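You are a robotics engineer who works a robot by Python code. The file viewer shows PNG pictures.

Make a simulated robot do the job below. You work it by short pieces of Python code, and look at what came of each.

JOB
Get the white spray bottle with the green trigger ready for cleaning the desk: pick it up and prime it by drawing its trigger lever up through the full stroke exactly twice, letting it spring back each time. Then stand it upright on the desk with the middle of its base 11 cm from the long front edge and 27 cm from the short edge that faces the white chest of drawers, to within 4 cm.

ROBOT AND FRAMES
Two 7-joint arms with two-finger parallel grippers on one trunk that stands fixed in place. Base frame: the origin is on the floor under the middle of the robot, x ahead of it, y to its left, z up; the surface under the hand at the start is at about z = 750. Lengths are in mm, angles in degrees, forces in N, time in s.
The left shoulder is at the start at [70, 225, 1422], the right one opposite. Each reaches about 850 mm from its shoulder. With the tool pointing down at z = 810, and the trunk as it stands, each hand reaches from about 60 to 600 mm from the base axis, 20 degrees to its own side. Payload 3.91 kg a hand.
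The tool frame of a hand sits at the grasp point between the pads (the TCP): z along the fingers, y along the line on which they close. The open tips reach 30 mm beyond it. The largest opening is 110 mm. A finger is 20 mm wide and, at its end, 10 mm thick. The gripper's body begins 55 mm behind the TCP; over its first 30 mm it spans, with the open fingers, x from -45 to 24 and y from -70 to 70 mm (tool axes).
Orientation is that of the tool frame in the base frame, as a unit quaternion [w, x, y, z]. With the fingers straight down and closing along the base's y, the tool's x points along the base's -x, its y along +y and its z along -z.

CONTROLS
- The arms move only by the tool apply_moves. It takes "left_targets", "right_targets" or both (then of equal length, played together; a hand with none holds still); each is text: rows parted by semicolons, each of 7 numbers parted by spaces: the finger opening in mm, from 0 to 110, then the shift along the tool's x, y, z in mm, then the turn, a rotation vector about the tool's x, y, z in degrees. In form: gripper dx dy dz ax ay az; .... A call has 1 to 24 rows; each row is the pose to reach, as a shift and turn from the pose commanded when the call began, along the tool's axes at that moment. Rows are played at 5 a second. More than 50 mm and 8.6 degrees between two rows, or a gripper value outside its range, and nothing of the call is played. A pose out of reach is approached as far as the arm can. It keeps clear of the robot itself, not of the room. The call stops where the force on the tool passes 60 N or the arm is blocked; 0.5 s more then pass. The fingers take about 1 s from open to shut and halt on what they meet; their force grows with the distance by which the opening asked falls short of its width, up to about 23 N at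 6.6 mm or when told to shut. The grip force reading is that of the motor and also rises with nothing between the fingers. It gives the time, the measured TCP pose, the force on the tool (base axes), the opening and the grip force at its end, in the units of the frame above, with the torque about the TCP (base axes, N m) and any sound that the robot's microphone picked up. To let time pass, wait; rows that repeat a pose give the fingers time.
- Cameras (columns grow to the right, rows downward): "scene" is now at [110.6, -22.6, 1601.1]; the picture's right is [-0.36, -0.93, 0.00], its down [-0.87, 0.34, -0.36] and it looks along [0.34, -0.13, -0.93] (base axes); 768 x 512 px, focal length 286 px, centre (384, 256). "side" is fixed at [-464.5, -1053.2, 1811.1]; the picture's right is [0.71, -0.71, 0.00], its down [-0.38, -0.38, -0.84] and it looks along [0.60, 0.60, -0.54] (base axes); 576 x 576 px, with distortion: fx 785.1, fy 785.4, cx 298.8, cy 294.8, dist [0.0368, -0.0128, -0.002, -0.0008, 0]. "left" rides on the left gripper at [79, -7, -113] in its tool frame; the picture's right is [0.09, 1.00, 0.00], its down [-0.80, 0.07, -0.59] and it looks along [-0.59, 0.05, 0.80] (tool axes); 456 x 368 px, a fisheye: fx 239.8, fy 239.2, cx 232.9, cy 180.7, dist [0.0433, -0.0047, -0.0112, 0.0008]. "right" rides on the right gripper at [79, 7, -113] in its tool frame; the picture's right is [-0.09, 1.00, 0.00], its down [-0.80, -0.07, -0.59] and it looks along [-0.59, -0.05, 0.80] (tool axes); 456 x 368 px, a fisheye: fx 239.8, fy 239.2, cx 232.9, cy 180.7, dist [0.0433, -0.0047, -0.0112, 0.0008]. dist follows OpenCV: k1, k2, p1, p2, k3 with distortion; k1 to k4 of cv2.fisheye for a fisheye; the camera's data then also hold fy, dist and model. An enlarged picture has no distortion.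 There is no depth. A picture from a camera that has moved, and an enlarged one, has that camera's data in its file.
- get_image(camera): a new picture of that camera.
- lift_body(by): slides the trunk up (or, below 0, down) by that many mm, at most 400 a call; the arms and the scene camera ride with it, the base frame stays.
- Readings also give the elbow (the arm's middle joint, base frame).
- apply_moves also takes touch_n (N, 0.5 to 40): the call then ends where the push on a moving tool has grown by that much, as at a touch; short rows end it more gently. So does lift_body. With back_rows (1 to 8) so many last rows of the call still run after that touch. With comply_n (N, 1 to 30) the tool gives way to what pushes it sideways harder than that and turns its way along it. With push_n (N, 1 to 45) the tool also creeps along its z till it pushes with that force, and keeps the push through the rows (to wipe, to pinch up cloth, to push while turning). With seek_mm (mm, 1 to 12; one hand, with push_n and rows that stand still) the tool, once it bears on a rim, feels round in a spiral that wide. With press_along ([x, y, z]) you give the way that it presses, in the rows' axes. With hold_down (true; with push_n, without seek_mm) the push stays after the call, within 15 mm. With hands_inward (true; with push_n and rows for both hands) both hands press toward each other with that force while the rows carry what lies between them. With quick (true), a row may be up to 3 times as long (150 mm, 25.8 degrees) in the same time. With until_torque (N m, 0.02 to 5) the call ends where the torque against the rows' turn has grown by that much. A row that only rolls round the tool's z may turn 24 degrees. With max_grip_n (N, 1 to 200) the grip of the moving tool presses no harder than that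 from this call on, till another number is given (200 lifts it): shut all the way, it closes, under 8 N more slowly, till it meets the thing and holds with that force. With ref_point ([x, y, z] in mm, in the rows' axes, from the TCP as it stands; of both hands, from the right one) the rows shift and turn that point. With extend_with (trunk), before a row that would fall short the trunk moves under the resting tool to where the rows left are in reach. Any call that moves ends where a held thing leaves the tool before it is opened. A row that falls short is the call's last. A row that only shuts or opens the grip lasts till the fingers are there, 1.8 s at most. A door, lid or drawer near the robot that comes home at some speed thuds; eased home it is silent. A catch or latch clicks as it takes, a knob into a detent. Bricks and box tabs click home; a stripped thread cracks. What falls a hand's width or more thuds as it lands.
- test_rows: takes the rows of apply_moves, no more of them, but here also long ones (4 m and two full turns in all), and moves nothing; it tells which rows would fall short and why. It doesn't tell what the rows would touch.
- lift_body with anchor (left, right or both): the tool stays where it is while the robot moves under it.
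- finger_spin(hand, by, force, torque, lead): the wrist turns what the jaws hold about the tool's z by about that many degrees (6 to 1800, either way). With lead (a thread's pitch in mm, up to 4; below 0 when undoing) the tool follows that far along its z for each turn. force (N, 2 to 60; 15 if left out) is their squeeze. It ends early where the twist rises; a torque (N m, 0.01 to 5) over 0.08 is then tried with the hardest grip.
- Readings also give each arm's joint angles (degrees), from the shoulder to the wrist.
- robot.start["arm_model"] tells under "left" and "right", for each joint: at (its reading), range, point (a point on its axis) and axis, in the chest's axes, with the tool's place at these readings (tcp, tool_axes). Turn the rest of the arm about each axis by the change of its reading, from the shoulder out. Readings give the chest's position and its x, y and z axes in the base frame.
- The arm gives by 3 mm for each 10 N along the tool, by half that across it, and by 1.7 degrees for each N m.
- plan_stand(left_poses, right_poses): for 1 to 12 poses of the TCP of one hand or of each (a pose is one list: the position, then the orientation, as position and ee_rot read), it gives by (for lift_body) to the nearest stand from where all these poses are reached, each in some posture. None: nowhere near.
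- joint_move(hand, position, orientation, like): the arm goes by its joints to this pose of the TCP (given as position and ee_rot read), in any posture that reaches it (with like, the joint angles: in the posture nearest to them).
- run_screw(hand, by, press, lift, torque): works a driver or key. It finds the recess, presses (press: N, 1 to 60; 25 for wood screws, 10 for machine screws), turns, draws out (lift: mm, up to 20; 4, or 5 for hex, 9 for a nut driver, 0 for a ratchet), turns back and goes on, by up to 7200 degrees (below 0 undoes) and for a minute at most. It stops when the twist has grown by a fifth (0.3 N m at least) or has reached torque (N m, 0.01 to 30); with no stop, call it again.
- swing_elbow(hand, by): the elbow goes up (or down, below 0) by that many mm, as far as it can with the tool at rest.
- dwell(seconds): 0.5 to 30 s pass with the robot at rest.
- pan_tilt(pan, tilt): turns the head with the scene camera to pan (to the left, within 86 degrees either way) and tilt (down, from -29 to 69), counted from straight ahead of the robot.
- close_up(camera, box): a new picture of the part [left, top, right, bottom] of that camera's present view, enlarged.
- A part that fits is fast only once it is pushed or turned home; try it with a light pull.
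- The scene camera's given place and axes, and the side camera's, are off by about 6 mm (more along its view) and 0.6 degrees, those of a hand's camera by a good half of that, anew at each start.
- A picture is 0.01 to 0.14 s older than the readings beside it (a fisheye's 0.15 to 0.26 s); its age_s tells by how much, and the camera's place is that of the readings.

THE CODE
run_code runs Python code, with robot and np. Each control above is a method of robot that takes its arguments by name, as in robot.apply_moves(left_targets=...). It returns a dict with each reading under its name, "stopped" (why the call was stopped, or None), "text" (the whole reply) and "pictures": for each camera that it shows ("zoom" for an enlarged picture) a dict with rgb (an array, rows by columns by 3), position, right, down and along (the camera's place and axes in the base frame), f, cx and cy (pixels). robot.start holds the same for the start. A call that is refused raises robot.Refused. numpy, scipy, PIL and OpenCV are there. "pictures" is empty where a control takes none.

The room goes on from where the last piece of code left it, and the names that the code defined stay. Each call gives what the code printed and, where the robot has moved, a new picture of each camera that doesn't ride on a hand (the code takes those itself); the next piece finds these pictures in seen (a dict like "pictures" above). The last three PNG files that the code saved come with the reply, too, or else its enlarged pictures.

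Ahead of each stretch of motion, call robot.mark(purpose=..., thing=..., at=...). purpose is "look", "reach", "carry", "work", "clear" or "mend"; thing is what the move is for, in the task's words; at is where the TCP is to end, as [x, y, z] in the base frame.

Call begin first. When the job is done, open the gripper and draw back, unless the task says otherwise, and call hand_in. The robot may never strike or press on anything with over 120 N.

Request:
begin()

```text
The code runs in /workdir/runs/start0.
time_s: 0.0
left_position: [429.5, 110.6, 995.5]
left_ee_rot: [-0.001, 0.0, 1.0, 0.001]
left_contact_force: [0.1, -0.7, 0.2]
left_ft_torque: [0.02, 0.06, 0.02]
left_width: 110.0
left_finger_force: 0.1
left_joint angles: [-0.9, -5.7, -9.4, 103.1, -24.2, -104.2, 32.9]
left_elbow: [83.6, 192.2, 1125.4]
right_position: [543.6, -236.1, 1117.4]
right_ee_rot: [-0.001, 0.0, 1.0, 0.0]
right_contact_force: [0.1, 0.2, 0.2]
right_ft_torque: [-0.03, 0.01, 0.0]
right_width: 110.1
right_finger_force: 0.0
right_joint angles: [89.0, 40.4, -95.4, 81.3, -83.7, 0.0, 131.0]
right_elbow: [311.9, -403.7, 1415.0]
trunk travel left (down, up): [-917.0, 23.0]
chest position: [6.1, -1.7, 1421.5]
chest axes: [[1.0, -0.0002, -0.0039], [0.0002, 1.0, 0.0009], [0.0039, -0.0009, 1.0]]
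head pan, tilt: [-21.2, 68.5]
at 0 s; pictures: scene, side
```

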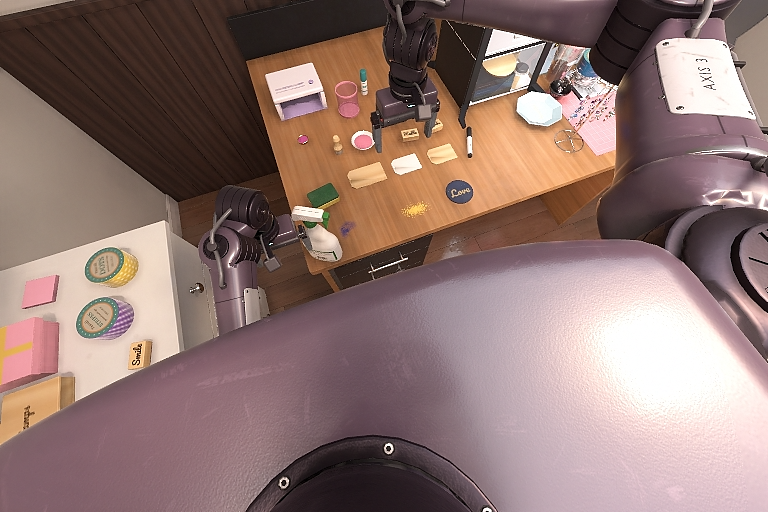

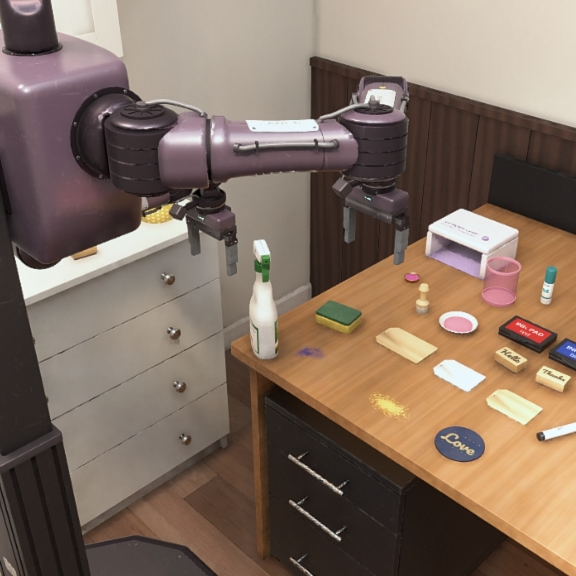

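```python
from PIL import Image
import json
def save(p,name,scale=1):
    im=Image.fromarray(np.asarray(p['rgb']).astype(np.uint8))
    if scale!=1: im=im.resize((int(im.width*scale),int(im.height*scale)),Image.LANCZOS)
    im.save(name)
def info(p):
    return {k:(v if k!='rgb' else v.shape) for k,v in p.items()}
print({k:(v if k not in('pictures','text') else '..') for k,v in robot.start.items()})
for k,p in robot.start['pictures'].items(): print(k,info(p))
z1=robot.close_up(camera='scene',box=[270,185,370,285])['pictures']['zoom']
z2=robot.close_up(camera='side',box=[200,230,340,370])['pictures']['zoom']
print(info(z1),info(z2))
save(z1,'a.png');save(z2,'b.png')
l0=robot.get_image(camera='left')['pictures']['left'];save(l0,'c.png',2);print(info(l0))
```

```text
{'stopped': None, 'text': '..', 'time_s': 0.0, 'left_position': [429.5, 110.6, 995.5], 'left_ee_rot': [-0.001, 0.0, 1.0, 0.001], 'left_contact_force': [0.1, -0.7, 0.2], 'left_ft_torque': [0.02, 0.06, 0.02], 'left_width': 110.0, 'left_finger_force': 0.1, 'left_joint angles': [-0.9, -5.7, -9.4, 103.1, -24.2, -104.2, 32.9], 'left_elbow': [83.6, 192.2, 1125.4], 'right_position': [543.6, -236.1, 1117.4], 'right_ee_rot': [-0.001, 0.0, 1.0, 0.0], 'right_contact_force': [0.1, 0.2, 0.2], 'right_ft_torque': [-0.03, 0.01, 0.0], 'right_width': 110.1, 'right_finger_force': 0.0, 'right_joint angles': [89.0, 40.4, -95.4, 81.3, -83.7, 0.0, 131.0], 'right_elbow': [311.9, -403.7, 1415.0], 'trunk travel left (down, up)': [-917.0, 23.0], 'chest position': [6.1, -1.7, 1421.5], 'chest axes': [[1.0, -0.0002, -0.0039], [0.0002, 1.0, 0.0009], [0.0039, -0.0009, 1.0]], 'head pan, tilt': [-21.2, 68.5], 'pictures': '..', 'arm_model': {'left': {'at': [-0.92, -5.68, -9.38, 103.15, -24.2, -104.21, 32.86], 'range': [[-66.0, 170.0], [-23.0, 147.0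], [-147.0, 147.0], [2.0, 144.0], [-84.0, 84.0], [-115.0, 115.0], [-172.0, 172.0]], 'point': [[64.5, 156.3, 0.3], [64.5, 226.3, 0.2], [63.4, 217.3, -89.3], [80.6, 193.1, -298.2], [359.5, 151.9, -251.8], [420.4, 112.4, -233.0], [420.8, 112.4, -288.0]], 'axis': [[0.0, -1.0, 0.0009], [0.9999, 0.0, -0.0121], [0.0121, 0.0999, 0.9949], [-0.1618, -0.9817, 0.1005], [-0.2127, 0.1342, 0.9679], [-0.5427, -0.8399, -0.0028], [-0.0067, 0.001, 1.0]], 'slides': [False, False, False, False, False, False, False], 'tcp': [421.7, 112.3, -423.0], 'tool_axes': [[-1.0, 0.0001, -0.0067], [0.0001, 1.0, -0.001], [0.0067, -0.001, -1.0]]}, 'right': {'at': [88.95, 40.39, -95.43, 81.3, -83.75, 0.02, 131.02], 'range': [[-66.0, 170.0], [-23.0, 147.0], [-147.0, 147.0], [2.0, 144.0], [-84.0, 84.0], [-115.0, 115.0], [-172.0, 172.0]], 'point': [[64.5, -153.7, 0.6], [64.5, -223.7, 0.7], [133.0, -282.0, -0.3], [305.8, -402.9, -4.6], [533.1, -232.3, -34.4], [533.6, -232.4, -109.3], [533.9, -232.5, -164.3]], 'axis': [[0.0, -1.0, 0.0009], [-0.0144, -0.0009, -0.9999], [0.7616, -0.6479, -0.0104], [0.0756, 0.073, 0.9945], [0.6555, -0.7551, 0.0055], [0.7551, 0.6556, 0.004], [0.0064, -0.0013, -1.0]], 'slides': [False, False, False, False, False, False, False], 'tcp': [534.8, -232.7, -299.3], 'tool_axes': [[-1.0, 0.001, -0.0064], [0.001, 1.0, -0.0013], [0.0064, -0.0013, -1.0]]}}}
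scene {'position': array([ 110.6,  -22.6, 1601.1]), 'right': array([-3.614e-01, -9.324e-01,  5.000e-04]), 'down': array([-0.8692,  0.3366, -0.3622]), 'along': array([ 0.3376, -0.1314, -0.9321]), 'f': 286.1, 'cx': 384.0, 'cy': 256.0, 'age_s': 0.017, 'rgb': (512, 768, 3)}
right {'position': array([ 465.4, -228.5, 1230.3]), 'right': array([8.840e-02, 9.961e-01, 6.000e-04]), 'down': array([ 0.8005, -0.0714,  0.5952]), 'along': array([ 0.5928, -0.0522, -0.8036]), 'f': 239.8, 'cx': 232.9, 'cy': 180.7, 'fy': 239.2, 'dist': array([ 0.0433, -0.0047, -0.0112,  0.0008]), 'model': 'fisheye', 'age_s': 0.168, 'rgb': (368, 456, 3)}
left {'position': array([ 349.2,  103.6, 1109.9]), 'right': array([-8.720e-02,  9.961e-01,  7.000e-04]), 'down': array([0.801 , 0.0698, 0.5945]), 'along': array([ 0.5921,  0.0524, -0.8041]), 'f': 239.8, 'cx': 232.9, 'cy': 180.7, 'fy': 239.2, 'dist': array([ 0.0433, -0.0047, -0.0112,  0.0008]), 'model': 'fisheye', 'age_s': 0.185, 'rgb': (368, 456, 3)}
side {'position': array([ -464.5, -1053.2,  1811.1]), 'right': array([ 0.7081, -0.7061,  0.    ]), 'down': array([-0.3788, -0.3799, -0.8439]), 'along': array([ 0.5959,  0.5976, -0.5365]), 'f': 785.1, 'cx': 298.8, 'cy': 294.8, 'fy': 785.4, 'dist': array([ 0.0368, -0.0128, -0.002 , -0.0008,  0.    ]), 'model': 'radial', 'age_s': 0.022, 'rgb': (576, 576, 3)}
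{'position': array([ 110.6,  -22.6, 1601.1]), 'right': array([-3.614e-01, -9.324e-01,  5.000e-04]), 'down': array([-0.8692,  0.3366, -0.3622]), 'along': array([ 0.3376, -0.1314, -0.9321]), 'f': 1464.7, 'cx': 711.7, 'cy': 363.5, 'age_s': 0.017, 'rgb': (512, 768, 3)} {'position': array([ -464.5, -1053.2,  1811.1]), 'right': array([ 0.7081, -0.7061,  0.    ]), 'down': array([-0.3788, -0.3799, -0.8439]), 'along': array([ 0.5959,  0.5976, -0.5365]), 'f': 3231.9, 'cx': 406.3, 'cy': 266.3, 'age_s': 0.022, 'rgb': (576, 576, 3)}
{'position': array([ 349.2,  103.6, 1109.9]), 'right': array([-8.720e-02,  9.961e-01,  7.000e-04]), 'down': array([0.801 , 0.0698, 0.5945]), 'along': array([ 0.5921,  0.0524, -0.8041]), 'f': 239.8, 'cx': 232.9, 'cy': 180.7, 'fy': 239.2, 'dist': array([ 0.0433, -0.0047, -0.0112,  0.0008]), 'model': 'fisheye', 'age_s': 0.185, 'rgb': (368, 456, 3)}
at 0 s; pictures: a.png, b.png, c.png
```

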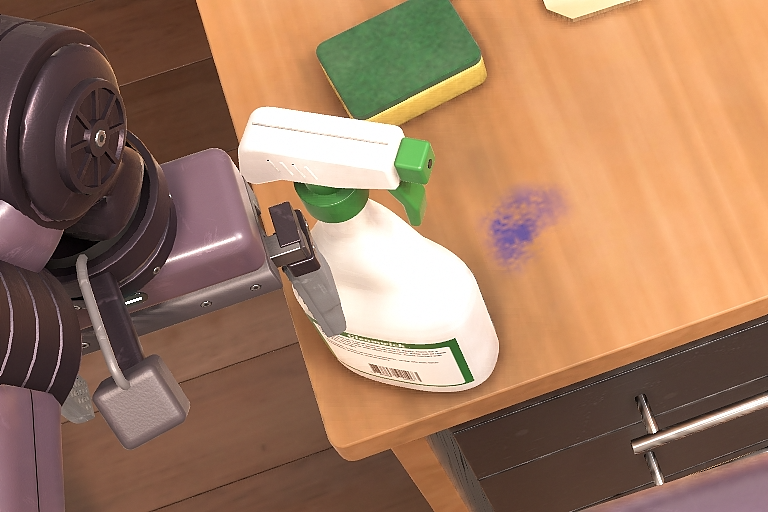

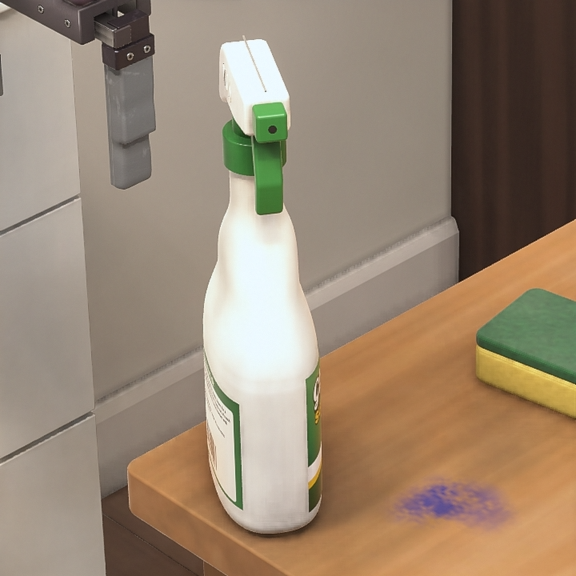

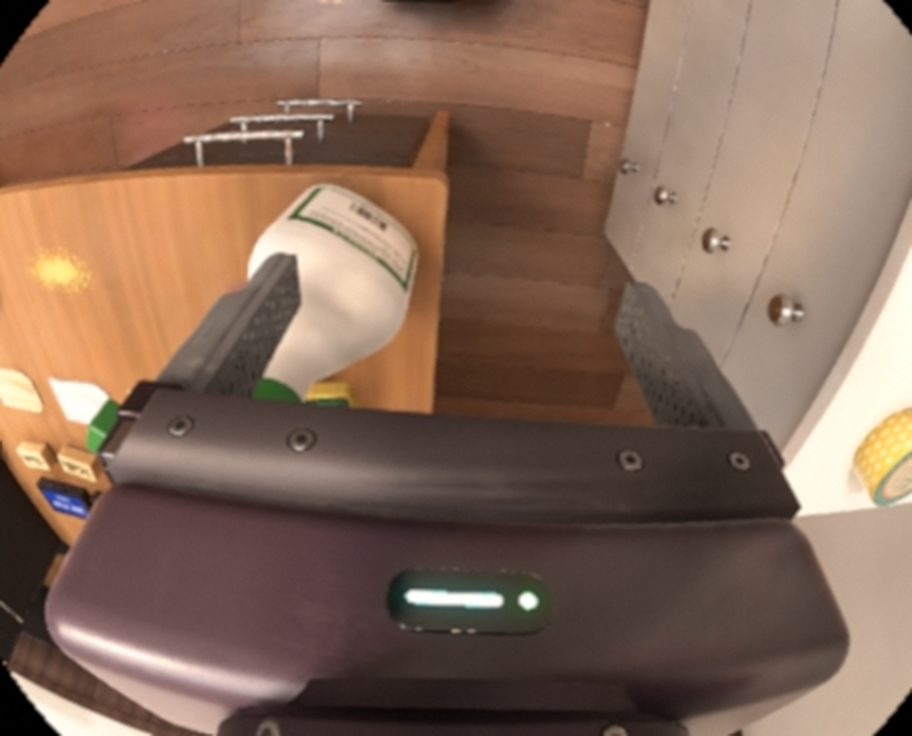

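```python
import cv2
from scipy.spatial.transform import Rotation as Rot
def ray(p,u,v):
    f=p['f'];fy=p.get('fy',f)
    K=np.array([[f,0,p['cx']],[0,fy,p['cy']],[0,0,1]])
    pt=np.array([[[u,v]]],float)
    m=p.get('model')
    if m=='fisheye': x,y=cv2.fisheye.undistortPoints(pt,K,np.array(p['dist'],float))[0,0]
    elif m=='radial': x,y=cv2.undistortPoints(pt,K,np.array(p['dist'],float))[0,0]
    else: x,y=(u-p['cx'])/f,(v-p['cy'])/fy
    d=x*np.array(p['right'])+y*np.array(p['down'])+np.array(p['along'])
    return np.array(p['position'],float),d/np.linalg.norm(d)
def proj(p,P):
    P=np.atleast_2d(np.array(P,float))-np.array(p['position'])
    C=np.stack([P@np.array(p['right']),P@np.array(p['down']),P@np.array(p['along'])],1)
    f=p['f'];fy=p.get('fy',f)
    K=np.array([[f,0,p['cx']],[0,fy,p['cy']],[0,0,1]])
    m=p.get('model')
    if m=='fisheye': return cv2.fisheye.projectPoints(C[:,None,:],np.zeros(3),np.zeros(3),K,np.array(p['dist'],float))[0][:,0]
    if m=='radial': return cv2.projectPoints(C,np.zeros(3),np.zeros(3),K,np.array(p['dist'],float))[0][:,0]
    return np.stack([f*C[:,0]/C[:,2]+p['cx'],fy*C[:,1]/C[:,2]+p['cy']],1)
def onz(p,u,v,z):
    o,d=ray(p,u,v);return o+d*(z-o[2])/d[2]
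def tri(*obs):
    A=np.zeros((3,3));b=np.zeros(3);R=[]
    for p,u,v in obs:
        o,d=ray(p,u,v);M=np.eye(3)-np.outer(d,d);A+=M;b+=M@o;R.append((o,M))
    X=np.linalg.solve(A,b)
    return X.round(1),[round(float(np.linalg.norm(M@(X-o))),1) for o,M in R]
np.set_printoptions(suppress=True,precision=3)
S=robot.start['pictures']['scene'];D=robot.start['pictures']['side']
print('nozzle',tri((z1,430,163),(z2,272,129)))
print('trigtip',tri((z1,417,224),(z2,270,212)))
print('corner',tri((z1,340,450),(z2,127,463),(l0,446/2,177/2)))
print('top back',tri((z1,254,121),(z2,244,40)))
print('top front',tri((z1,395,140),(z2,267,92)))
r0=robot.get_image(camera='right')['pictures']['right'];save(r0,'a.png',2)
z3=robot.close_up(camera='scene',box=[280,195,344,245])['pictures']['zoom'];save(z3,'b.png')
z4=robot.close_up(camera='side',box=[215,225,311,321])['pictures']['zoom'];save(z4,'c.png')
```

```text
nozzle (array([ 466.8,  -22.2, 1008. ]), [2.4, 2.4])
trigtip (array([474.6,  -6.9, 948.1]), [5.1, 5.1])
corner (array([448.2,  91.4, 752.8]), [3.0, 7.4, 7.9])
top back (array([ 512.4,   47. , 1014.4]), [1.7, 1.7])
top front (array([ 475.1,  -10.8, 1021.5]), [1.8, 1.8])
at 0 s; pictures: a.png, b.png, c.png
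```

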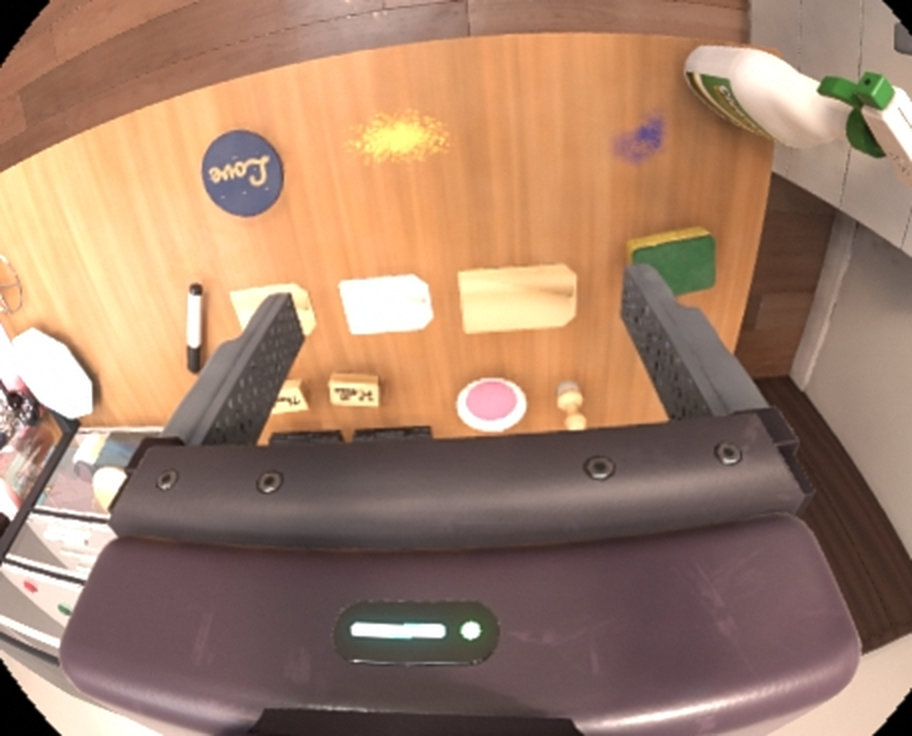

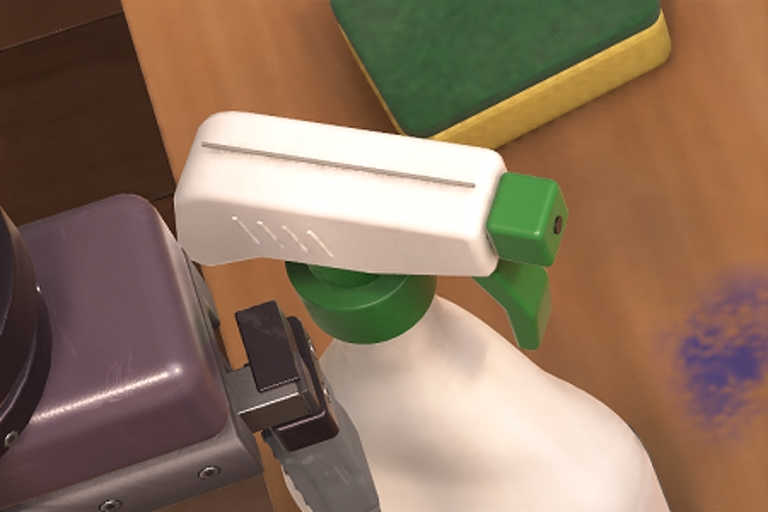

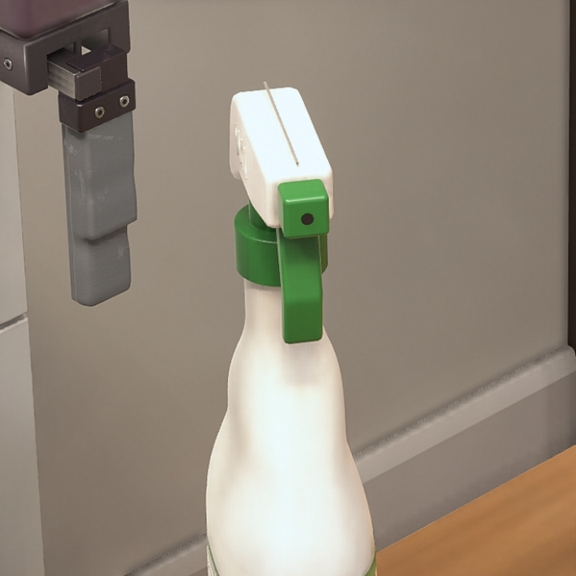

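```python
z5=robot.close_up(camera='right',box=[330,5,456,110])['pictures']['zoom'];save(z5,'a.png',1.8);print(info(z5))
z6=robot.close_up(camera='left',box=[30,70,240,240])['pictures']['zoom'];save(z6,'b.png',1.8);print(info(z6))
z7=robot.close_up(camera='scene',box=[230,60,530,290])['pictures']['zoom'];save(z7,'c.png',1.5);print(info(z7))
```

```text
{'position': array([ 465.4, -228.5, 1230.3]), 'right': array([0.088, 0.996, 0.001]), 'down': array([ 0.8  , -0.071,  0.595]), 'along': array([ 0.593, -0.052, -0.804]), 'f': 249.8, 'cx': -79.9, 'cy': 535.5, 'age_s': 0.168, 'rgb': (456, 456, 3)}
{'position': array([ 349.2,  103.6, 1109.9]), 'right': array([-0.087,  0.996,  0.001]), 'down': array([0.801, 0.07 , 0.595]), 'along': array([ 0.592,  0.052, -0.804]), 'f': 370.7, 'cx': 444.1, 'cy': 288.7, 'age_s': 0.185, 'rgb': (456, 456, 3)}
{'position': array([ 110.6,  -22.6, 1601.1]), 'right': array([-0.361, -0.932,  0.001]), 'down': array([-0.869,  0.337, -0.362]), 'along': array([ 0.338, -0.131, -0.932]), 'f': 636.8, 'cx': 392.9, 'cy': 436.3, 'age_s': 0.017, 'rgb': (512, 768, 3)}
at 0 s; pictures: a.png, b.png, c.png
```

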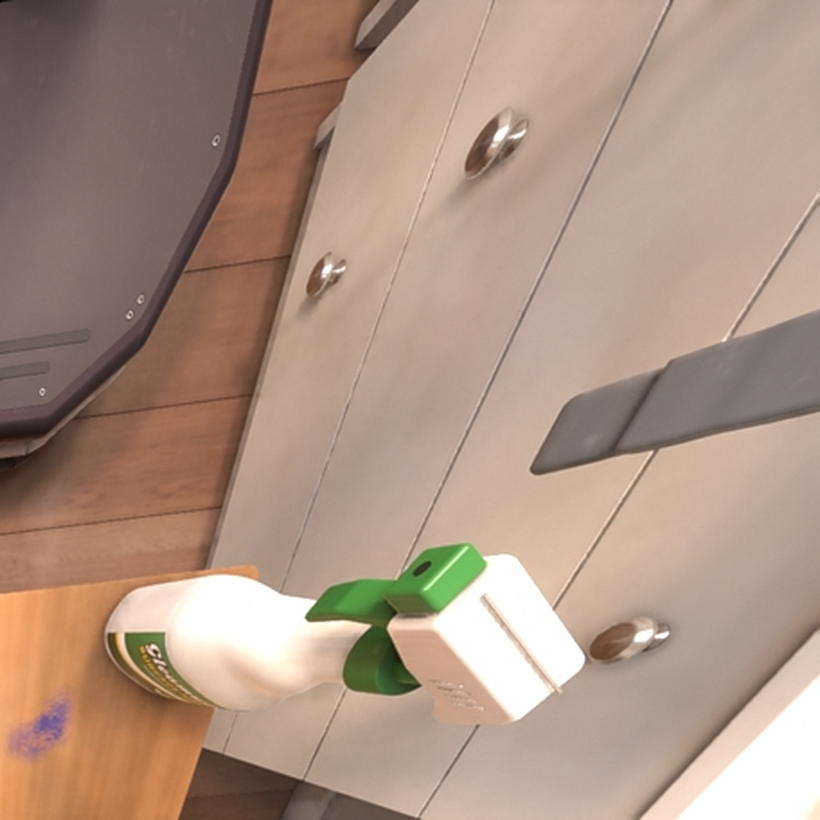

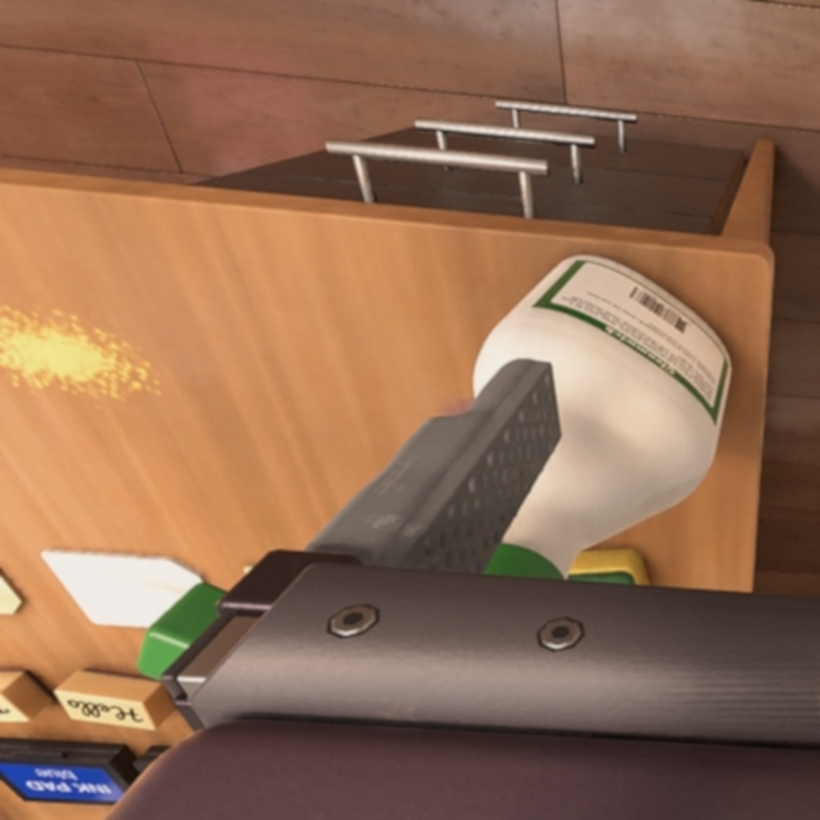

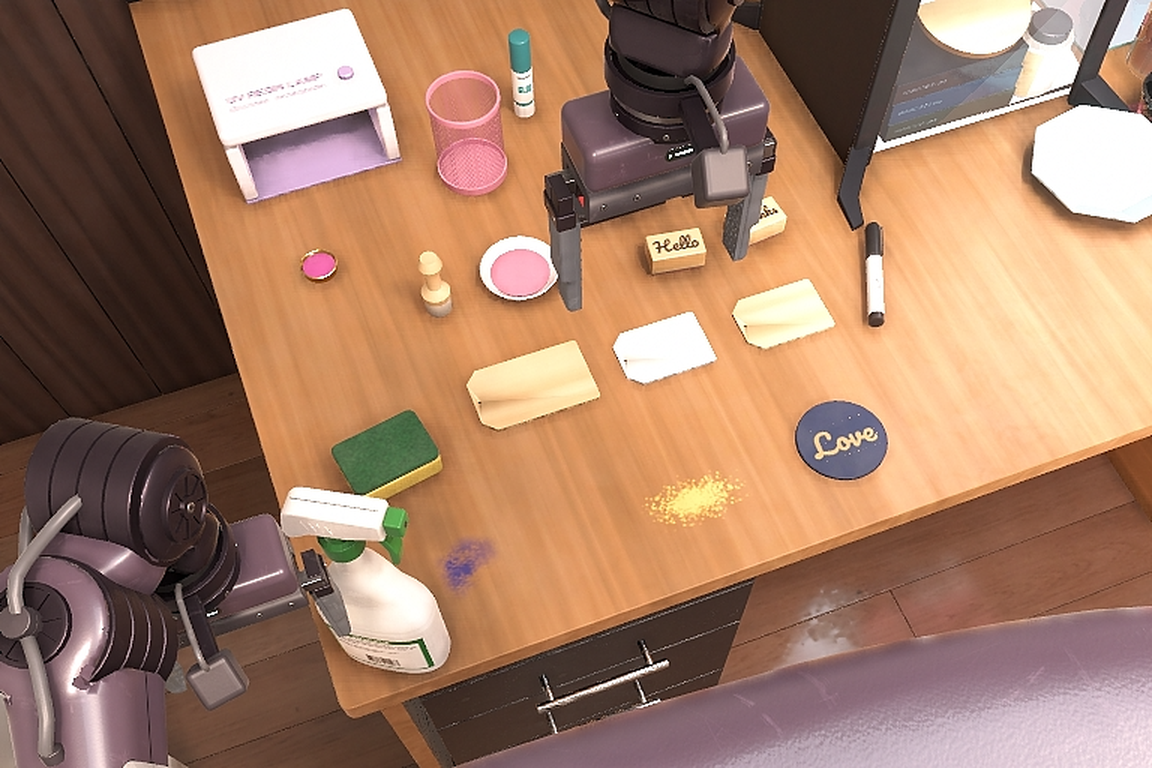

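```python
z8=robot.close_up(camera='side',box=[220,220,576,576])['pictures']['zoom'];save(z8,'a.png',1.8)
z9=robot.close_up(camera='right',box=[90,10,370,230])['pictures']['zoom'];save(z9,'b.png',2)
z10=robot.close_up(camera='side',box=[165,150,425,410])['pictures']['zoom'];save(z10,'c.png',1.8)
print('nozzle',tri((z3,558,223),(z4,307,218),(z5,422/1.8,568/1.8)))
print('lf',tri((z3,474,185),(z4,297,164),(z5,484/1.8,596/1.8)))
print('lb',tri((z3,203,145),(z4,265,82),(z5,560/1.8,692/1.8)))
```

```text
nozzle (array([ 465.5,  -22.1, 1010.5]), [2.4, 3.2, 2.2])
lf (array([ 475. ,   -7.2, 1022.2]), [2.7, 3.3, 2.8])
lb (array([ 509.4,   47.1, 1020. ]), [3.3, 3.6, 2.9])
at 0 s; pictures: a.png, b.png, c.png
```

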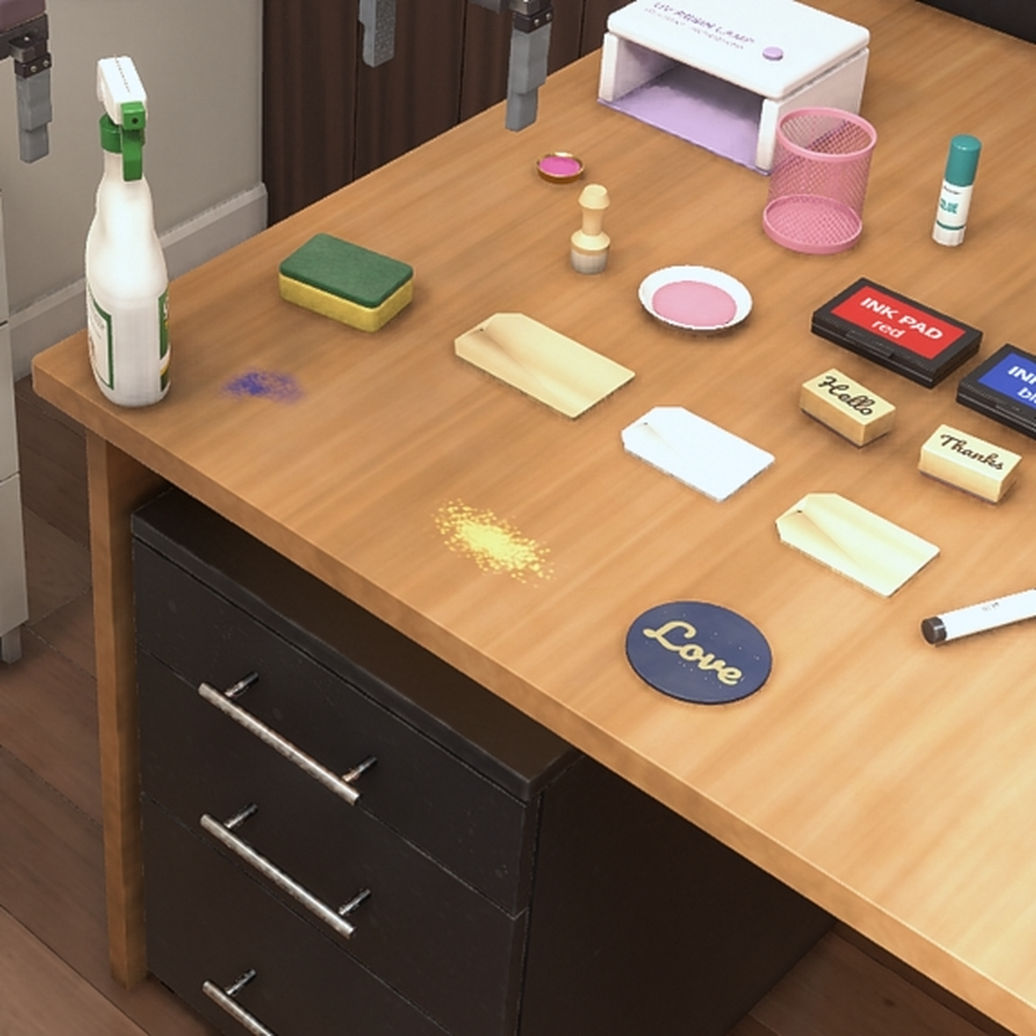

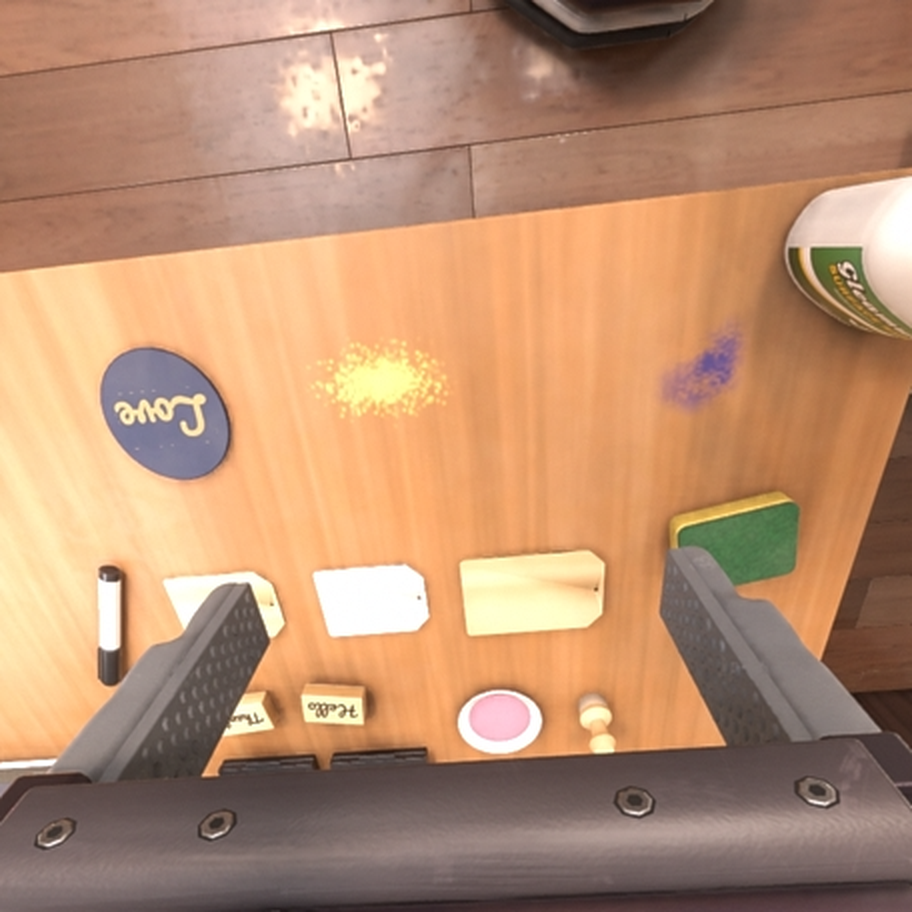

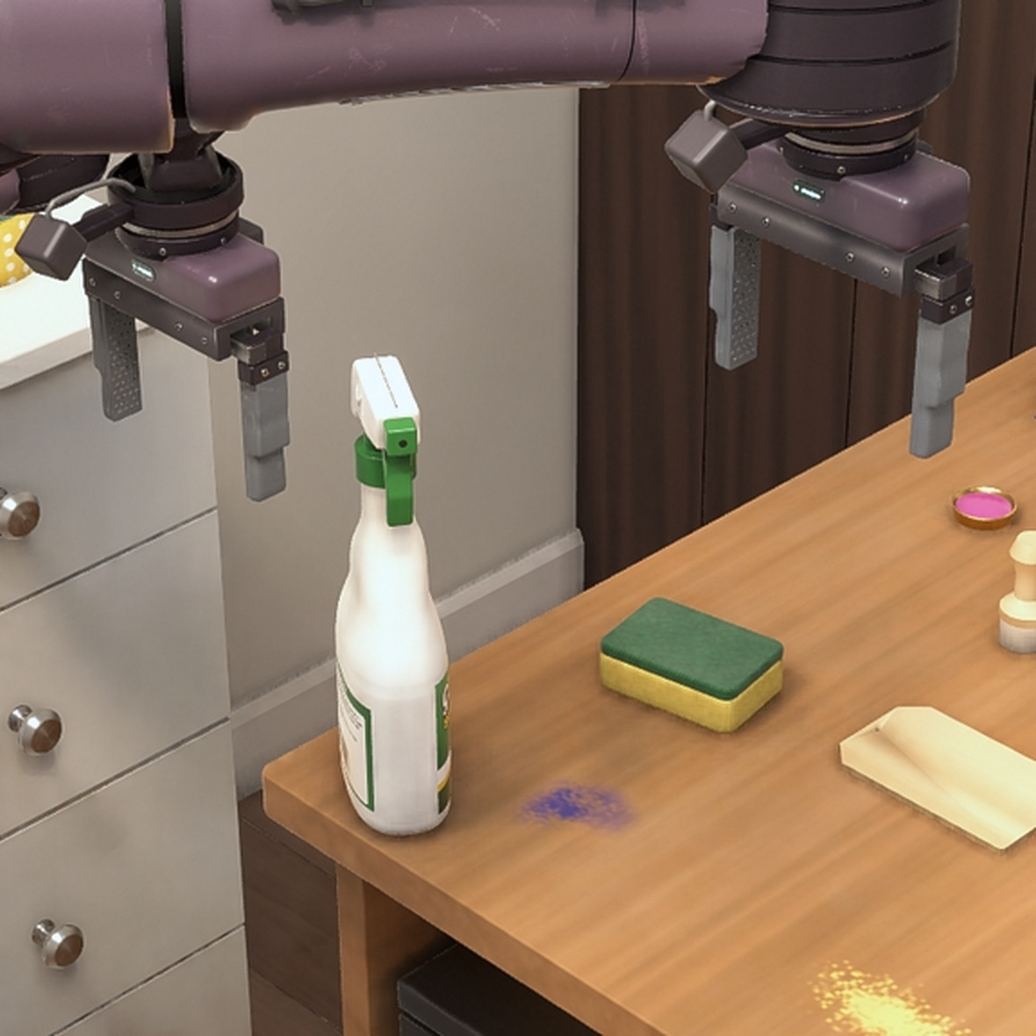

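```python
from scipy.optimize import least_squares
cam_of={id(z):c for z,c in [(z1,'scene'),(z3,'scene'),(z7,'scene'),(S,'scene'),(z2,'side'),(z4,'side'),(z8,'side'),(z10,'side'),(D,'side'),(z5,'right'),(z9,'right'),(r0,'right'),(z6,'left'),(l0,'left')]}
def o(p,u,v,s=1): return (p,u/s,v/s)
PT={
'noz':[o(z3,558,223),o(z4,307,218),o(z5,422,568,1.8)],
'lf':[o(z3,474,185),o(z4,297,164),o(z5,484,596,1.8)],
'lb':[o(z3,203,145),o(z4,265,82),o(z5,560,692,1.8)],
't1a':[o(z7,599,394,1.5),o(z8,574,417,1.8),o(z9,460,560,2)],
't1b':[o(z7,576,341,1.5),o(z8,635,374,1.8),o(z9,468,635,2)],
't2a':[o(z7,717,358,1.5),o(z8,720,500,1.8),o(z9,313,571,2)],
't2b':[o(z7,693,312,1.5),o(z8,775,458,1.8),o(z9,331,637,2)],
't3a':[o(z7,835,324,1.5),o(z8,888,596,1.8),o(z9,164,579,2)],
'coast':[o(z7,841.5,439,1.5),o(z8,699,650,1.8),o(z9,165,414,2)],
'dish':[o(z7,520,271,1.5),o(z8,694,303,1.8),o(z9,499,716,2)],
'hl':[o(z7,538,708,1.5),o(z8,203,688,1.8),o(z6,547,167,1.8)],
'hr':[o(z7,668,663,1.5),o(z8,356,798,1.8),o(z6,327,148,1.8)],
'labT':[o(z1,455,339),o(z2,240,404),o(z6,533,306,1.8)],
'labB':[o(z1,474,381),o(z2,243,510),o(z6,582,261,1.8)],
}
KN=[([429.5,50.6,965.5],o(z10,266,496,1.8)),([429.5,170.6,965.5],o(z10,123,415,1.8)),([543.6,-176.1,1087.4],o(z10,737,362,1.8)),([543.6,-296.1,1087.4],o(z10,932,452,1.8)),
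([543.6,-176.1,1087.4],o(z7,573,300,1.5)),([543.6,-296.1,1087.4],o(z7,735,251,1.5))]
cams=['scene','side','left','right']
def adj(p,c):
    q=dict(p);M=np.stack([p['right'],p['down'],p['along']],1)
    q['position']=np.array(p['position'])+M@c[:3]
    M2=M@Rot.from_rotvec(np.radians(c[3:])).as_matrix()
    q['right'],q['down'],q['along']=M2.T
    return q
names=list(PT)
X0=np.array([tri(*PT[n])[0] for n in names])
def res(x):
    C=dict(zip(cams,x[:24].reshape(4,6)));X=x[24:].reshape(-1,3);r=[]
    for c in cams:
        s=1 if c in('scene','side') else .55
        r+=list(C[c]/(s*np.array([3.5,3.5,6,.35,.35,.35])))
    def e(P,ob,sig):
        p,u,v=ob;q=adj(p,C[cam_of[id(p)]]);d=(np.array(P)-q['position'])@q['along']
        return list((proj(q,P)[0]-[u,v])*d/p['f']/sig)
    for n,P in zip(names,X):
        for ob in PT[n]: r+=e(P,ob,0.5 if n in('noz','lf','lb') else (2 if n in('hl','hr','dish') else 1))
    for P,ob in KN: r+=e(P,ob,2)
    return np.array(r)
sol=least_squares(res,np.r_[np.zeros(24),X0.ravel()])
CC=dict(zip(cams,sol.x[:24].reshape(4,6)));XX=dict(zip(names,sol.x[24:].reshape(-1,3)))
print(CC);print(XX);print(sol.fun[24:].round(1))
A=lambda p,c=None: adj(p,CC[c or cam_of[id(p)]])
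zt=750
print('front edge',[onz(A(z9),u/2,v/2,zt) for u,v in[(0,273),(470,219),(900,169)]],[onz(A(z8),u/1.8,v/1.8,zt) for u,v in[(40,366),(1030,998)]])
print('left edge',[onz(A(z7),u/1.5,v/1.5,zt) for u,v in[(131,5),(238,372),(338,695)]],[onz(A(z8),u/1.8,v/1.8,zt) for u,v in[(40,354),(500,103)]])
```

```text
{'scene': array([ 1.937, -0.859, -3.496,  0.01 , -0.353, -0.098]), 'side': array([-0.566,  0.498, -3.012,  0.064, -0.17 , -0.182]), 'left': array([-1.05 ,  2.724,  1.858, -0.131, -0.058, -0.03 ]), 'right': array([ 0.598, -0.51 ,  0.666,  0.187, -0.106, -0.02 ])}
{'noz': array([ 465.114,  -19.038, 1010.215]), 'lf': array([ 474.684,   -3.903, 1021.868]), 'lb': array([ 509.375,   51.164, 1019.17 ]), 't1a': array([ 691.026, -255.095,  757.536]), 't1b': array([ 766.975, -255.616,  758.866]), 't2a': array([ 688.94 , -389.904,  757.564]), 't2b': array([ 758.348, -390.149,  757.176]), 't3a': array([ 685.677, -529.614,  756.124]), 'coast': array([ 548.48 , -470.476,  757.237]), 'dish': array([ 876.929, -231.215,  759.921]), 'hl': array([461.2  , -88.515, 520.578]), 'hr': array([ 460.204, -254.891,  522.905]), 'labT': array([455.162,   2.026, 838.262]), 'labB': array([456.379,   2.919, 767.58 ])}
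[ 0.6  0.5  0.3  0.4  0.8  0.8 -0.2  0.2  0.2 -0.4 -0.2 -0.2 -0.2 -0.7
 -0.4  0.1 -0.2 -0.4  1.1  0.9 -0.1 -0.1  0.7  1.2 -0.8 -1.3  0.4 -0.1
 -0.2 -1.8  0.   0.9  0.4 -0.5 -0.1  0.3 -1.2 -1.1  0.5 -0.3 -0.6 -1.9
 -0.5  0.4 -0.2  0.2 -0.6  0.6  0.8  0.2 -0.8  0.1  0.2  0.9  0.3  0.3
 -0.2  0.2  0.2  0.6  0.2  0.8  0.2 -0.2 -0.1  0.4 -0.2 -0.3  0.4 -0.1
  0.2 -0.7  0.5 -0.3 -0.8  0.3  0.1  0.6 -0.4  0.  -0.3  0.3 -0.5  0.2
 -0.1 -0.6  0.  -0.3  0.6  0.5  0.2  0.2 -0.  -0.1 -0.2 -0.4]
front edge [array([ 450.74 , -550.897,  750.   ]), array([ 450.473, -225.8  ,  750.   ]), array([449.953,  47.099, 750.   ])] [array([452.909,  85.721, 750.   ]), array([ 455.84 , -764.179,  750.   ])]
left edge [array([1488.866,   94.069,  750.   ]), array([866.122,  99.011, 750.   ]), array([468.249,  97.003, 750.   ])] [array([463.414,  97.944, 750.   ]), array([1034.066,  100.644,  750.   ])]
at 0 s; pictures: none, as the robot has not moved
```

```python
n0=XX['noz']-XX['lb'];n0[2]=0;n0/=np.linalg.norm(n0);Z=np.array([0,0,1.]);s0=np.cross(Z,n0)
print(n0,s0)
def rect(p,O,e1,e2,r1,r2,k=3,step=20):
    a=np.arange(r1[0],r1[1],1/k);b=np.arange(r2[1],r2[0],-1/k)
    Aa,Bb=np.meshgrid(a,b);P=O+Aa[...,None]*e1+Bb[...,None]*e2
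    uv=proj(p,P.reshape(-1,3)).reshape(*Aa.shape,2).astype(np.float32)
    im=cv2.remap(np.ascontiguousarray(p['rgb']).astype(np.uint8),uv[...,0],uv[...,1],cv2.INTER_CUBIC)
    ov=im.copy()
    for t in range(int(np.ceil(r1[0]/step))*step,int(r1[1]),step):
        x=int((t-r1[0])*k);cv2.line(ov,(x,0),(x,im.shape[0]),(0,0,255),1);cv2.putText(im,str(t),(x+2,12),0,.4,(255,0,0),1);cv2.putText(ov,str(t),(x+2,12),0,.4,(255,0,0),1)
    for t in range(int(np.ceil(r2[0]/step))*step,int(r2[1]),step):
        y=int((r2[1]-t)*k);cv2.line(ov,(0,y),(im.shape[1],y),(0,0,255),1);cv2.putText(im,str(t),(2,y-2),0,.4,(255,0,0),1);cv2.putText(ov,str(t),(2,y-2),0,.4,(255,0,0),1)
    return cv2.addWeighted(im,.7,ov,.3,0)
O=XX['noz'].copy();O[2]=0
ims=[rect(A(p),O,n0,Z,(-130,30),(730,1040),2.6) for p in (z1,z5,l0)]
Image.fromarray(np.hstack(ims)).save('a.png')
ims=[rect(A(p),O+Z*754,n0,s0,(-130,30),(-70,70),2.6) for p in (z1,z2,z5,z6)]
Image.fromarray(np.vstack([np.hstack(ims[:2]),np.hstack(ims[2:])])).save('b.png')
ims=[rect(A(p),O,n0,Z,(-110,20),(910,1040),5,10) for p in (z3,z5)]
Image.fromarray(np.hstack(ims)).save('c.png')
for k in('labT','labB'): print(k,(XX[k]-O)@n0,(XX[k]-O)@s0)
```

```text
[-0.533 -0.846  0.   ] [ 0.846 -0.533  0.   ]
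labT -12.510354036469872 -19.65260863058801
labB -13.913831214399721 -19.099402800594806
at 0 s; pictures: a.png, b.png, c.png
```

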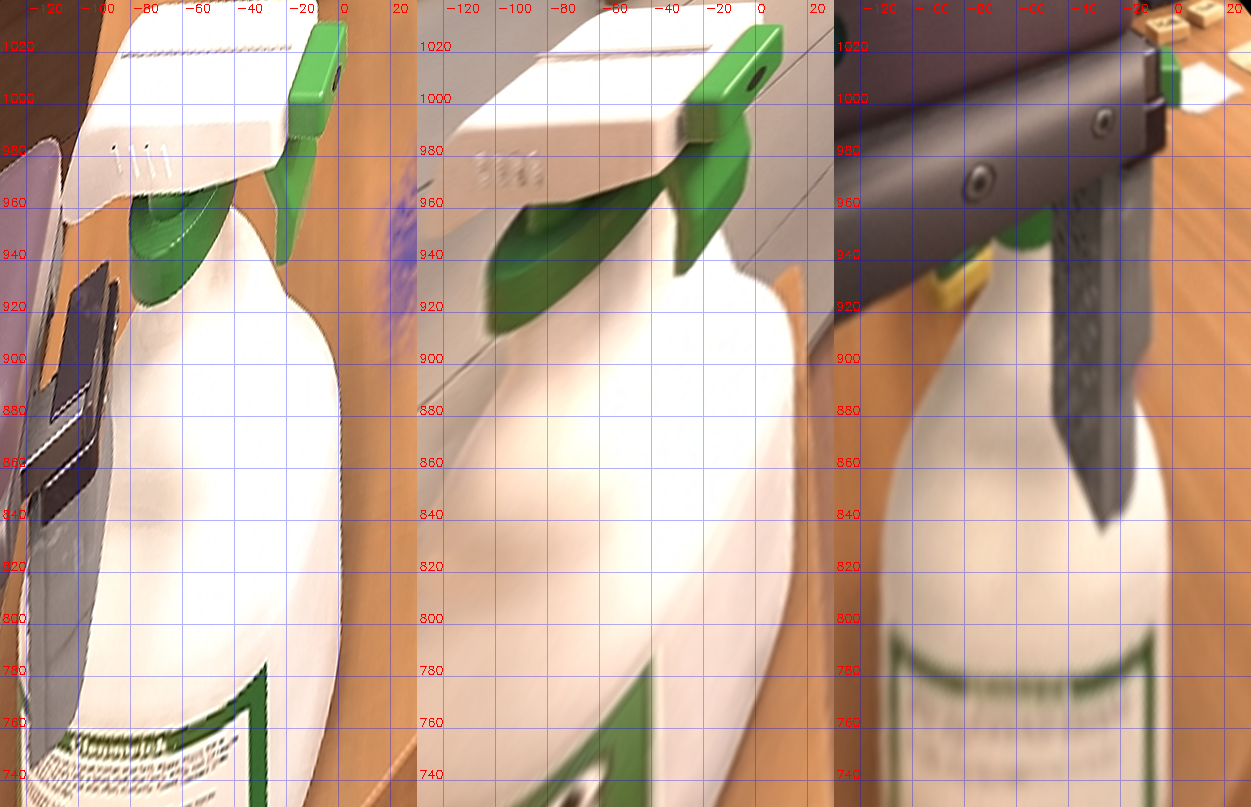

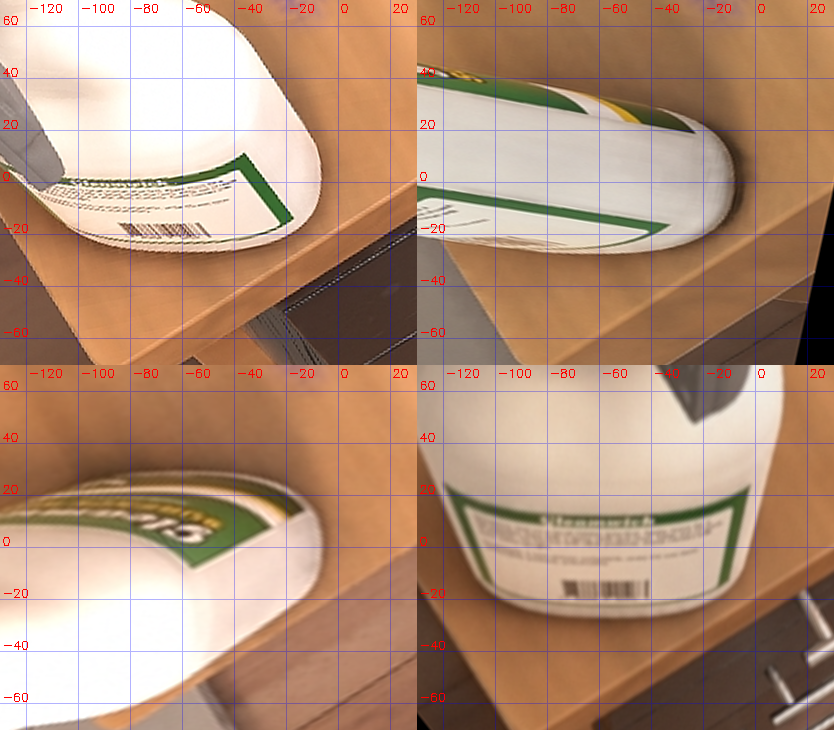

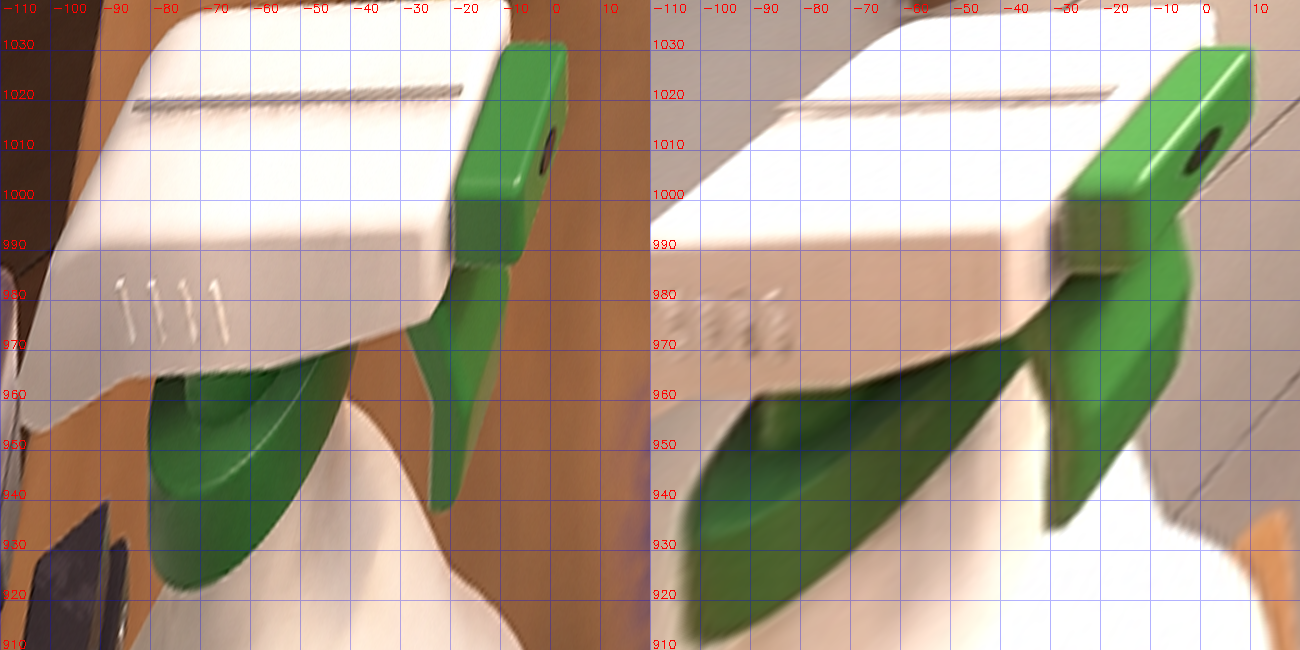

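```python
AM=robot.start['arm_model']
st=dict(robot.start)
def q2R(q): return Rot.from_quat([q[1],q[2],q[3],q[0]]).as_matrix()
def R2q(R):
    x,y,z,w=Rot.from_matrix(R).as_quat();return [float(w),float(x),float(y),float(z)]
def fk(h,q,dz=0,full=False):
    m=AM[h];R=np.eye(3);t=np.zeros(3);pts=[]
    for a0,a,p,ax in zip(m['at'],q,m['point'],m['axis']):
        p=np.array(p);ax=np.array(ax);pts.append(R@p+t)
        Rj=Rot.from_rotvec(ax/np.linalg.norm(ax)*np.radians(a-a0)).as_matrix()
        t=R@(p-Rj@p)+t;R=R@Rj
    Cp=np.array(robot.start['chest position'])+[0,0,dz];Ca=np.array(robot.start['chest axes']).T
    P=Cp+Ca@(R@np.array(m['tcp'])+t);Rt=Ca@R@np.array(m['tool_axes']).T
    return (P,Rt,np.array([Cp+Ca@p for p in pts])) if full else (P,Rt)
def ik(h,P,R,q0,dz=0,w=0.02):
    rg=np.array(AM[h]['range'])
    def f(q):
        p,r=fk(h,q,dz);return np.r_[p-P,3*np.degrees(Rot.from_matrix(r@R.T).as_rotvec()),w*(q-q0)]
    s=least_squares(f,np.clip(q0,rg[:,0]+1,rg[:,1]-1),bounds=(rg[:,0],rg[:,1]))
    return s.x,np.linalg.norm(s.fun[:6])
def toolR(az,tilt,roll=0):
    a,t=np.radians([az,tilt]);d=np.array([np.cos(a),np.sin(a),0])
    z=d*np.cos(t)-Z*np.sin(t);x=d*np.sin(t)+Z*np.cos(t)
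    return np.stack([x,np.cross(z,x),z],1)@Rot.from_euler('z',roll,degrees=True).as_matrix()
az0=np.degrees(np.arctan2(n0[1],n0[0]));B0=O-57*n0+0.5*s0;print(az0,B0)
print('chest corner',tri((A(S),165,221),(A(D),207,213)), 'knob',tri((A(S),194,290),(A(D),169,280),(A(l0),786/2,311/2)))
qL=np.array(st['left_joint angles']);qR=np.array(st['right_joint angles'])
for dz in(0,-100,-200,-300):
  for tilt in(15,25,35):
    P=B0-15*n0+Z*840;q,e=ik('left',P,toolR(az0,tilt),qL,dz)
    print(dz,tilt,q.round(0),round(e,1),fk('left',q,dz,True)[2][[3,4,5]].round(0).tolist())
for tilt in(15,25,35):
    print(robot.plan_stand(left_poses=[list(map(float,P))+R2q(toolR(az0,tilt))])['text'])
```

```text
-122.2304130263636 [495.937  28.913   0.   ]
chest corner (array([662.6, 408.9, 907.2]), [12.6, 12.6]) knob (array([540.6, 457.6, 726.7]), [2.7, 3.5, 1.1])
0 15 [ 43.  -5.  56.   7.   0. -87.  39.] 61.4 [[283.0, 214.0, 1209.0], [483.0, 200.0, 1006.0], [538.0, 201.0, 954.0]]
0 25 [ 44.  -6.  50.   7.   0. -83.  40.] 44.2 [[287.0, 208.0, 1214.0], [491.0, 190.0, 1014.0], [547.0, 189.0, 965.0]]
0 35 [ 44.  -7.  43.   7.  -0. -80.  42.] 27.5 [[291.0, 201.0, 1218.0], [498.0, 177.0, 1023.0], [555.0, 174.0, 975.0]]
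-100 15 [  49.   -5.   57.    7.    0. -101.   44.] 16.4 [[304.0, 213.0, 1132.0], [524.0, 199.0, 951.0], [584.0, 200.0, 905.0]]
-100 25 [ 49.  -7.  51.   9.  -0. -99.  45.] 0.6 [[306.0, 203.0, 1136.0], [533.0, 188.0, 963.0], [595.0, 187.0, 921.0]]
-100 35 [  39.  -18.   41.   37.    0. -105.   46.] 0.0 [[264.0, 143.0, 1106.0], [519.0, 164.0, 979.0], [587.0, 173.0, 949.0]]
-200 15 [  61.   -8.   40.    2.   54. -115.   -1.] 4.7 [[339.0, 198.0, 1088.0], [581.0, 154.0, 943.0], [606.0, 195.0, 886.0]]
-200 25 [  53.   -3.   75.    2.  -72. -115.  118.] 6.1 [[315.0, 229.0, 1046.0], [542.0, 205.0, 874.0], [601.0, 185.0, 916.0]]
-200 35 [  38.  -23.   29.   53.   20. -115.   36.] 30.8 [[257.0, 116.0, 1012.0], [536.0, 136.0, 958.0], [601.0, 165.0, 934.0]]
-300 15 [  68.   -8.   47.    2.   41. -115.   19.] 61.5 [[353.0, 196.0, 1022.0], [612.0, 149.0, 910.0], [655.0, 176.0, 855.0]]
-300 25 [  27.  -23.    4.   80.   46. -115.   31.] 109.3 [[215.0, 109.0, 885.0], [494.0, 100.0, 948.0], [550.0, 149.0, 942.0]]
-300 35 [  23.  -23.    1.   87.   39. -115.   37.] 87.4 [[199.0, 108.0, 876.0], [473.0, 98.0, 956.0], [535.0, 141.0, 958.0]]
by: -500.0
by: -500.0
by: -400.0
at 0 s; pictures: scene, side
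```

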